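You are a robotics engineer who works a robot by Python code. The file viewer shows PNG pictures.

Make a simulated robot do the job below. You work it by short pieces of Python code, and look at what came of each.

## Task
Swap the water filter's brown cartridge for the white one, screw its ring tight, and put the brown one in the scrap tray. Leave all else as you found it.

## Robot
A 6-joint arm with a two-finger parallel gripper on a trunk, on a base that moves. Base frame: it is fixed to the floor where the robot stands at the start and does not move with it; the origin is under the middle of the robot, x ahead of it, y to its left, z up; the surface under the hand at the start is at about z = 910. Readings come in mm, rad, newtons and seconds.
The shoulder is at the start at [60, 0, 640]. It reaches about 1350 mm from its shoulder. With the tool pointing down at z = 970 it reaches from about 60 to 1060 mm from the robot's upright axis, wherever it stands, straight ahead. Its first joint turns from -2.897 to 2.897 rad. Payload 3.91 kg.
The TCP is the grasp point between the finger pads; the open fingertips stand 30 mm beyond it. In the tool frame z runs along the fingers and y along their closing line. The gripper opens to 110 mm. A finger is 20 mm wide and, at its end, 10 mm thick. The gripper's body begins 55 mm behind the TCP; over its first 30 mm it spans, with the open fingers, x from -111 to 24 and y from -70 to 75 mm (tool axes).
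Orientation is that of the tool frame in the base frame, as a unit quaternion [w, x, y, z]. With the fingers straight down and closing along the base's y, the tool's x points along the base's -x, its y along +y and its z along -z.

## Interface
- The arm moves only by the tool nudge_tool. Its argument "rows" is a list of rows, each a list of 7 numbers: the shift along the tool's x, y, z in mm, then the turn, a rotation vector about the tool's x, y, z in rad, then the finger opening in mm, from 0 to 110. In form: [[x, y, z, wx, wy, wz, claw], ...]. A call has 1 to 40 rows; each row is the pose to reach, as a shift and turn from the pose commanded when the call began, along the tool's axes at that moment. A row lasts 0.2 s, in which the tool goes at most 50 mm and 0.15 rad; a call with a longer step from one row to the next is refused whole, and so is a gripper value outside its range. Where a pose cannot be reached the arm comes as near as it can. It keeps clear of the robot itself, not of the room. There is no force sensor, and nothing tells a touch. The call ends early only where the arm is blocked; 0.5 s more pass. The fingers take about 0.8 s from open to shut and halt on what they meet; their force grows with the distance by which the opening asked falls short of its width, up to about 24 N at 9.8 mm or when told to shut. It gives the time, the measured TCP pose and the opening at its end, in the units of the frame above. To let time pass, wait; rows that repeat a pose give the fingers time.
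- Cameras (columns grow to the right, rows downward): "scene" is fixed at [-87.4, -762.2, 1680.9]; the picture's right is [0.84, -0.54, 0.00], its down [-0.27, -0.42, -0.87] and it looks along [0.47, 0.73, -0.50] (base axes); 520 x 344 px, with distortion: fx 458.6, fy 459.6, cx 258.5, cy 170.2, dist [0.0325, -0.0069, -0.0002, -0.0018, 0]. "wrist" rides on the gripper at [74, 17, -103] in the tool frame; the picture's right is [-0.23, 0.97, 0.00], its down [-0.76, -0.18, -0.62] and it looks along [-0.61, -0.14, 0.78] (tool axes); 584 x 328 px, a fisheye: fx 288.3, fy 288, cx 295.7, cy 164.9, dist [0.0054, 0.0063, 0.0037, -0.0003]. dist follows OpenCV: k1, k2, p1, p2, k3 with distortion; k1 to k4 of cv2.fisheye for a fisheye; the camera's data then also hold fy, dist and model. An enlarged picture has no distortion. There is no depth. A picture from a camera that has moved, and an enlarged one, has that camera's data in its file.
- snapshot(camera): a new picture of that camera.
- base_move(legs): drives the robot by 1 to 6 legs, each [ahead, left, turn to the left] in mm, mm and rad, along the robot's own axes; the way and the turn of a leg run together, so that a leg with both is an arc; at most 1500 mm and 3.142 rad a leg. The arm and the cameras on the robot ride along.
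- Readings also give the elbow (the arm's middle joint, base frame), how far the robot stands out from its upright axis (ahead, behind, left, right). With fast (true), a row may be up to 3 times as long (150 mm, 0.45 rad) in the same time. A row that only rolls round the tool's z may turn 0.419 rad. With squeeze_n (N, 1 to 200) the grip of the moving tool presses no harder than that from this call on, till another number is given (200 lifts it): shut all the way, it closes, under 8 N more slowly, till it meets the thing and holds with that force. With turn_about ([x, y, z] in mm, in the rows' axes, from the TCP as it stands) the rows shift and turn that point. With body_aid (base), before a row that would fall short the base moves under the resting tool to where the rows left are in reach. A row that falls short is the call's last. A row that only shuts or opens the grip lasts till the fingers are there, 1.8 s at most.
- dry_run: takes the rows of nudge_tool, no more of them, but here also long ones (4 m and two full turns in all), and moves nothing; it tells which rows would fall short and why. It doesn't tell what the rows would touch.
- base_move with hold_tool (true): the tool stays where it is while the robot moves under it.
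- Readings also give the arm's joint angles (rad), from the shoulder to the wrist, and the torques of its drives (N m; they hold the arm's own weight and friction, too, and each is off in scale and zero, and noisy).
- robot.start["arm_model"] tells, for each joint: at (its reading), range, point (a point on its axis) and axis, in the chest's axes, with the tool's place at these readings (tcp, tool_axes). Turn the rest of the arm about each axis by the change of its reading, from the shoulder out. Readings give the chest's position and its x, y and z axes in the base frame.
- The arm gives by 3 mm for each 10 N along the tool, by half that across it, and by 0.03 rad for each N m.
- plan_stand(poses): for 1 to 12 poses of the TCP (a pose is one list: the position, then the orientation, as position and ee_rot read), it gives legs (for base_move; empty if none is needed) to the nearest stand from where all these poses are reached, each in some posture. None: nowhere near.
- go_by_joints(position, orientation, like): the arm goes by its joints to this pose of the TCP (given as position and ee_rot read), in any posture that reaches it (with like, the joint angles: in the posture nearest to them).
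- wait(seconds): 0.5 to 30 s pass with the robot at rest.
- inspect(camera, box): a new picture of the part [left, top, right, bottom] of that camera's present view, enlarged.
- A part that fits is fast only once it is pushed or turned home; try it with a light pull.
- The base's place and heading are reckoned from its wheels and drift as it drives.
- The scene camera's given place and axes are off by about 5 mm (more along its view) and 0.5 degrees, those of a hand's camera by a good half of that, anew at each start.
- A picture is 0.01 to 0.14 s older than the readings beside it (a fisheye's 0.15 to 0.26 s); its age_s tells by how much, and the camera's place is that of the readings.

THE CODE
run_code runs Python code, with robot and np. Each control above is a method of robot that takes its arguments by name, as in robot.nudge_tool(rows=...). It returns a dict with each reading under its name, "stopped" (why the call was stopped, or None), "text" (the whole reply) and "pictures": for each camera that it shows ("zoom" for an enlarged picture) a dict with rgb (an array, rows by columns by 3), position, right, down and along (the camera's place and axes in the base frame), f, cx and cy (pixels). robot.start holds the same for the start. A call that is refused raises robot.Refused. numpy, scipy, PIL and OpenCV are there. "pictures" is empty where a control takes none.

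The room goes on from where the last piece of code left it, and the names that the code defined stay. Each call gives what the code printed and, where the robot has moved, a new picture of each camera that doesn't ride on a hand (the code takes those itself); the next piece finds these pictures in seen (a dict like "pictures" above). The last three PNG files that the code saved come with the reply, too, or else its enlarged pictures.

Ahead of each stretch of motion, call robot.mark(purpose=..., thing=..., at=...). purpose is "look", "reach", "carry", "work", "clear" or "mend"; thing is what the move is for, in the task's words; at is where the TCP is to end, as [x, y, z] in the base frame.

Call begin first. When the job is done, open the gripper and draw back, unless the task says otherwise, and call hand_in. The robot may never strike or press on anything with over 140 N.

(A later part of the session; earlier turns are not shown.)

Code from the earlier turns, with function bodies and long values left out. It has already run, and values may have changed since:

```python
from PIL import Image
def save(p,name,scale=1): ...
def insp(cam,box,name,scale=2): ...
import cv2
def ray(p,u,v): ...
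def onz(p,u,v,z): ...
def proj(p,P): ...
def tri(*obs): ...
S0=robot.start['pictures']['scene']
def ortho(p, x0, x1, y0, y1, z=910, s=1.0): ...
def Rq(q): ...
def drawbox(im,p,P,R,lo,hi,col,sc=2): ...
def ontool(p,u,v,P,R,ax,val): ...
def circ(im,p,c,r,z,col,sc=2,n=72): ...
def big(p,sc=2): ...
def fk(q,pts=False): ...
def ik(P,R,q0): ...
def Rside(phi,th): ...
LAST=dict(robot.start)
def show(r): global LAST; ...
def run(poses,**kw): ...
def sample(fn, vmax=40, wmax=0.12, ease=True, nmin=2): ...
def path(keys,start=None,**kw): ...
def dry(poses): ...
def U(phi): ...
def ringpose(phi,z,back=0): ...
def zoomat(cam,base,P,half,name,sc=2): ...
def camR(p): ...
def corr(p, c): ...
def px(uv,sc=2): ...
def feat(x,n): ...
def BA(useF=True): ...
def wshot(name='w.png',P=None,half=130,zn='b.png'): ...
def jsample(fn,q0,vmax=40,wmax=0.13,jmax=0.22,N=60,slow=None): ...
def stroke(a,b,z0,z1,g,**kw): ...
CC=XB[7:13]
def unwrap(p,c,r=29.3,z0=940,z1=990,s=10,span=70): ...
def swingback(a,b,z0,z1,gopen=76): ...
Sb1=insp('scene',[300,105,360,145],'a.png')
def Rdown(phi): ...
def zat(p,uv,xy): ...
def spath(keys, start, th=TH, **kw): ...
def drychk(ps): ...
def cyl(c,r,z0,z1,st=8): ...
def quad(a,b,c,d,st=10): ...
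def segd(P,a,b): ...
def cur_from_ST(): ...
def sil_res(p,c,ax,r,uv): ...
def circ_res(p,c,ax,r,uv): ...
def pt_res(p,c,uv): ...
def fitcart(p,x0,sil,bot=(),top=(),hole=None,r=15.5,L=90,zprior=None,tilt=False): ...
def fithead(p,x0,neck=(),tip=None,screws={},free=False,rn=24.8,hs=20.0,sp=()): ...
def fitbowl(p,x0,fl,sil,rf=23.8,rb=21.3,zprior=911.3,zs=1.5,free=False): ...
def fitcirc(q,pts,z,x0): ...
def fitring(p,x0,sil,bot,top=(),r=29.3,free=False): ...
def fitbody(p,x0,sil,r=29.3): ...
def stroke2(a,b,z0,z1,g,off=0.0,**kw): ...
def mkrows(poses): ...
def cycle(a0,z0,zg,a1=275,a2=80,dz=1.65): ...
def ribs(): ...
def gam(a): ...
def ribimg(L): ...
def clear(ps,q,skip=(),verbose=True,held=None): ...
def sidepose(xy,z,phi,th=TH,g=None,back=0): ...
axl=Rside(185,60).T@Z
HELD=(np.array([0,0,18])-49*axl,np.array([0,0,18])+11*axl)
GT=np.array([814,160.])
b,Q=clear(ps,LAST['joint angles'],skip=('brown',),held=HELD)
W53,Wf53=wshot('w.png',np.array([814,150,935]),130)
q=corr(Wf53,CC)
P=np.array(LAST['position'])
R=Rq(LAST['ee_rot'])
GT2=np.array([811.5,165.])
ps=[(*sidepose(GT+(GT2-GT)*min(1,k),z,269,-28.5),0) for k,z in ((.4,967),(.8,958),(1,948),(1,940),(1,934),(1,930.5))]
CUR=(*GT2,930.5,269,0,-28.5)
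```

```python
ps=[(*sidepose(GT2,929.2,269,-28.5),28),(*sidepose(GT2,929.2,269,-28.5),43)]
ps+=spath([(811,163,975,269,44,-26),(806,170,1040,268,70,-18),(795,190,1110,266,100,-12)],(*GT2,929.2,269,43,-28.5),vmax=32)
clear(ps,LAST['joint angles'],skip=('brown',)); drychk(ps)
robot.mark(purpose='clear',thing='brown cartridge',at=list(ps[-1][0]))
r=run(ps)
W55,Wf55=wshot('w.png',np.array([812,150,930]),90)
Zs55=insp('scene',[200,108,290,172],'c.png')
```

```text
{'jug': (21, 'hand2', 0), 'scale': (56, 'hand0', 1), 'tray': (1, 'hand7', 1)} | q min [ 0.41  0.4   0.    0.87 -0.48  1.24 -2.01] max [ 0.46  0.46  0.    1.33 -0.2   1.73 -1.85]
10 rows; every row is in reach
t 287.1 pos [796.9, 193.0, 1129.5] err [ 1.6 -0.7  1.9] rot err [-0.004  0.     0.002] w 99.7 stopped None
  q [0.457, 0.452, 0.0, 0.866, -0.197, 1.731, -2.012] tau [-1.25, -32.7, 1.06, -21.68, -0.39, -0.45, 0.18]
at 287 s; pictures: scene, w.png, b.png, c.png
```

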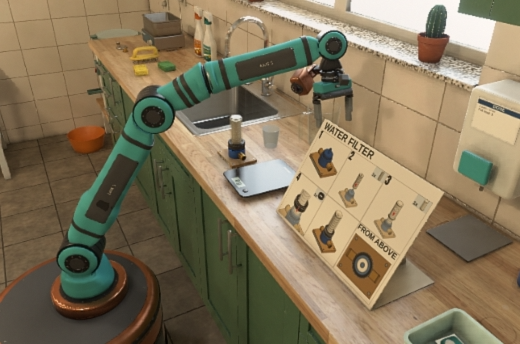

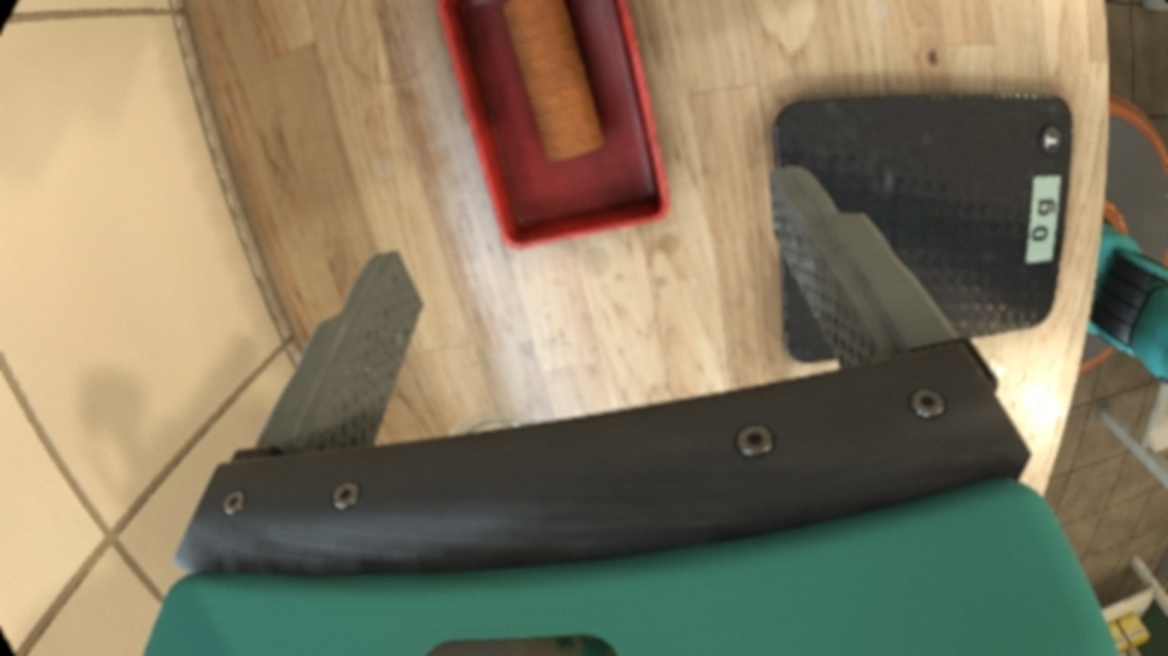

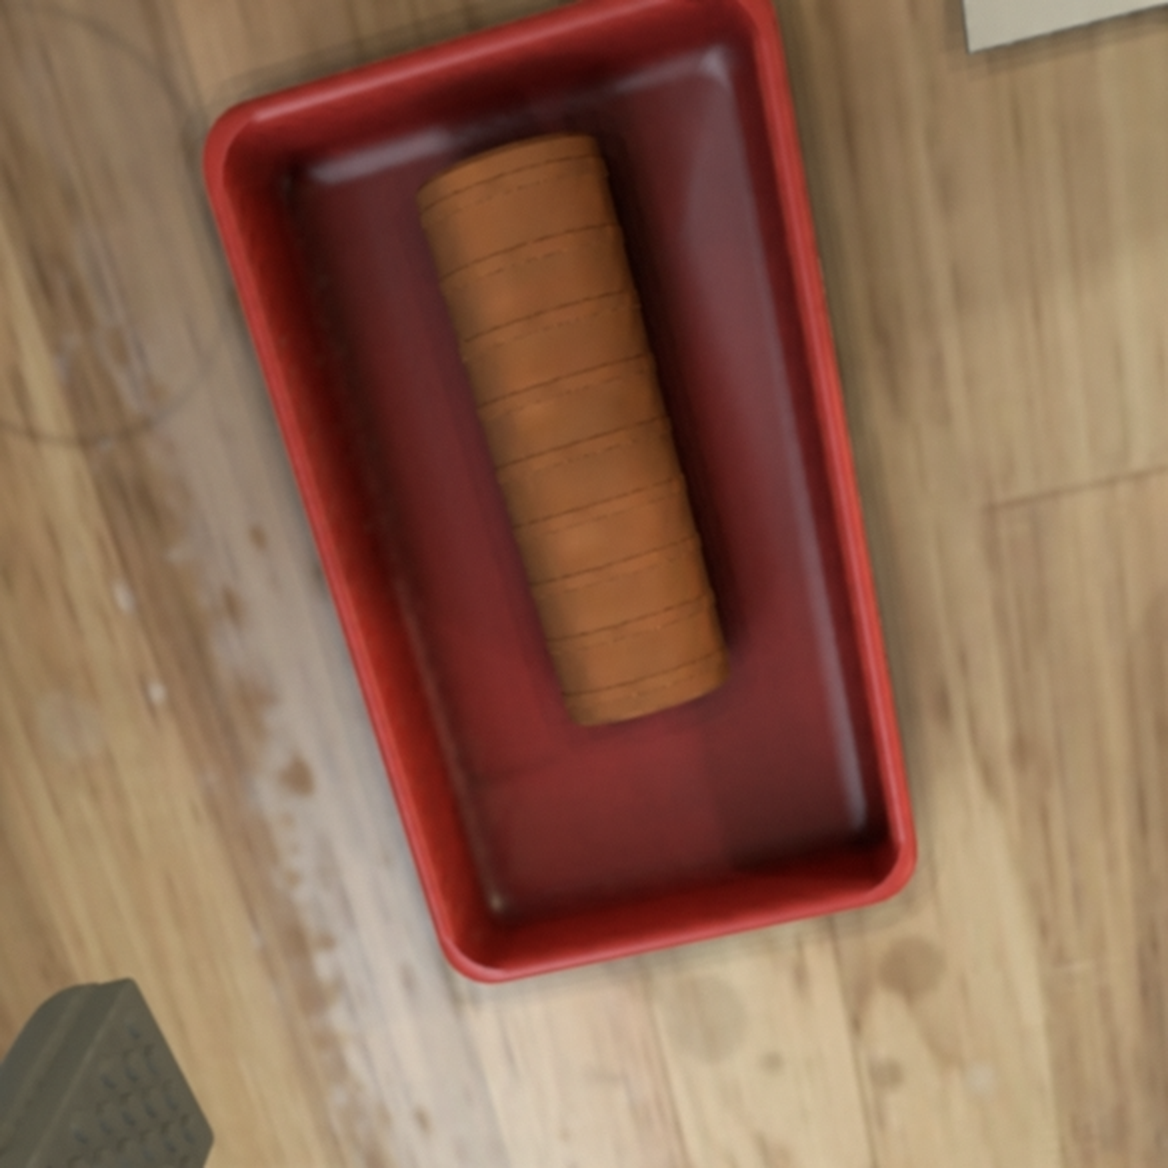

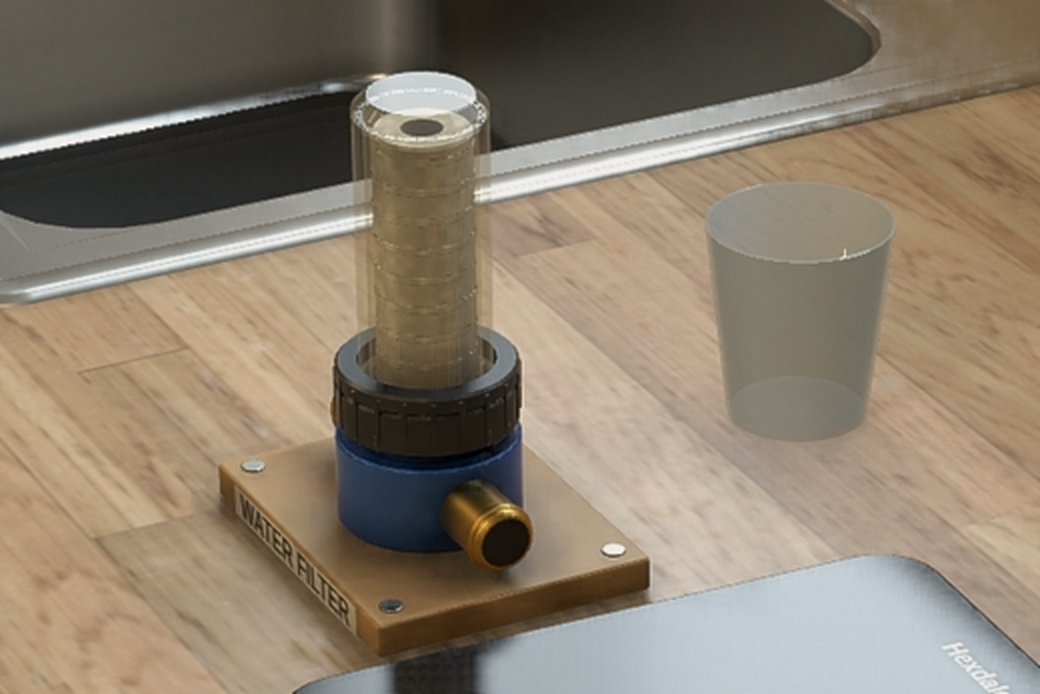

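```python
S1=robot.snapshot(camera='scene')['pictures']['scene']
Sb1b=robot.inspect(camera='scene',box=[300,105,360,145])['pictures']['zoom']
Image.fromarray(np.hstack([Sb1['rgb'],Sb1b['rgb']]).astype(np.uint8)).save('a.png')
d=np.abs(cv2.GaussianBlur(S1['rgb'].astype(np.float32),(0,0),1)-cv2.GaussianBlur(S0['rgb'].astype(np.float32),(0,0),1)).max(2)
Image.fromarray(np.clip(d*5,0,255).astype(np.uint8)).resize((1040,688)).save('b.png')
```

```text
at 287 s; pictures: a.png, b.png
```

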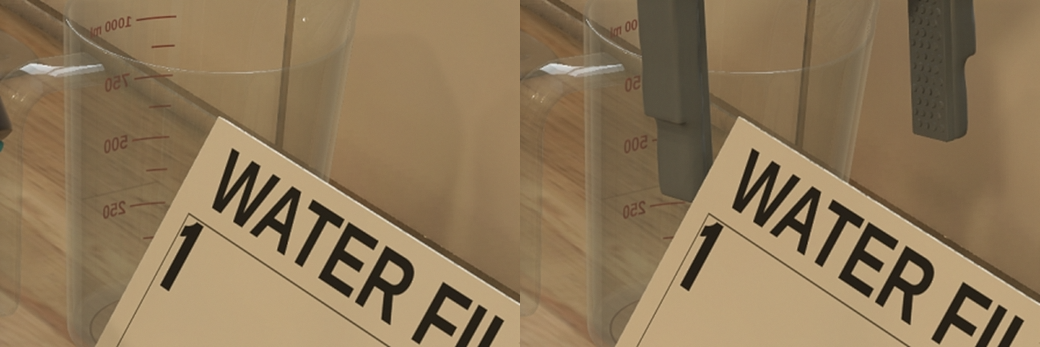

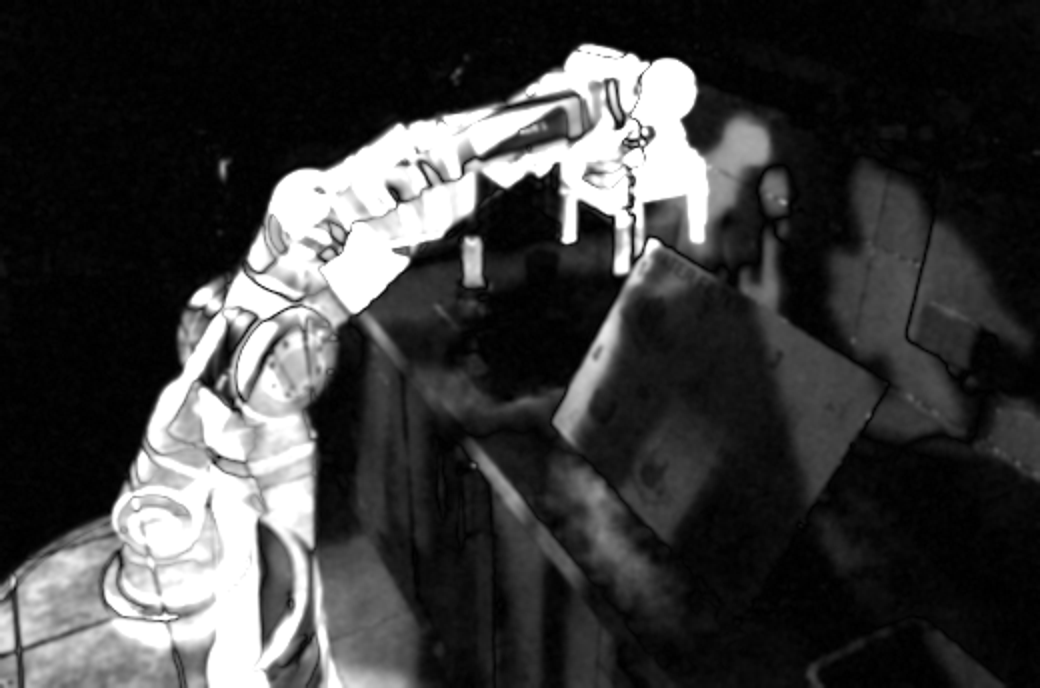

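Request:
hand_in()

```text
Handed in.
```

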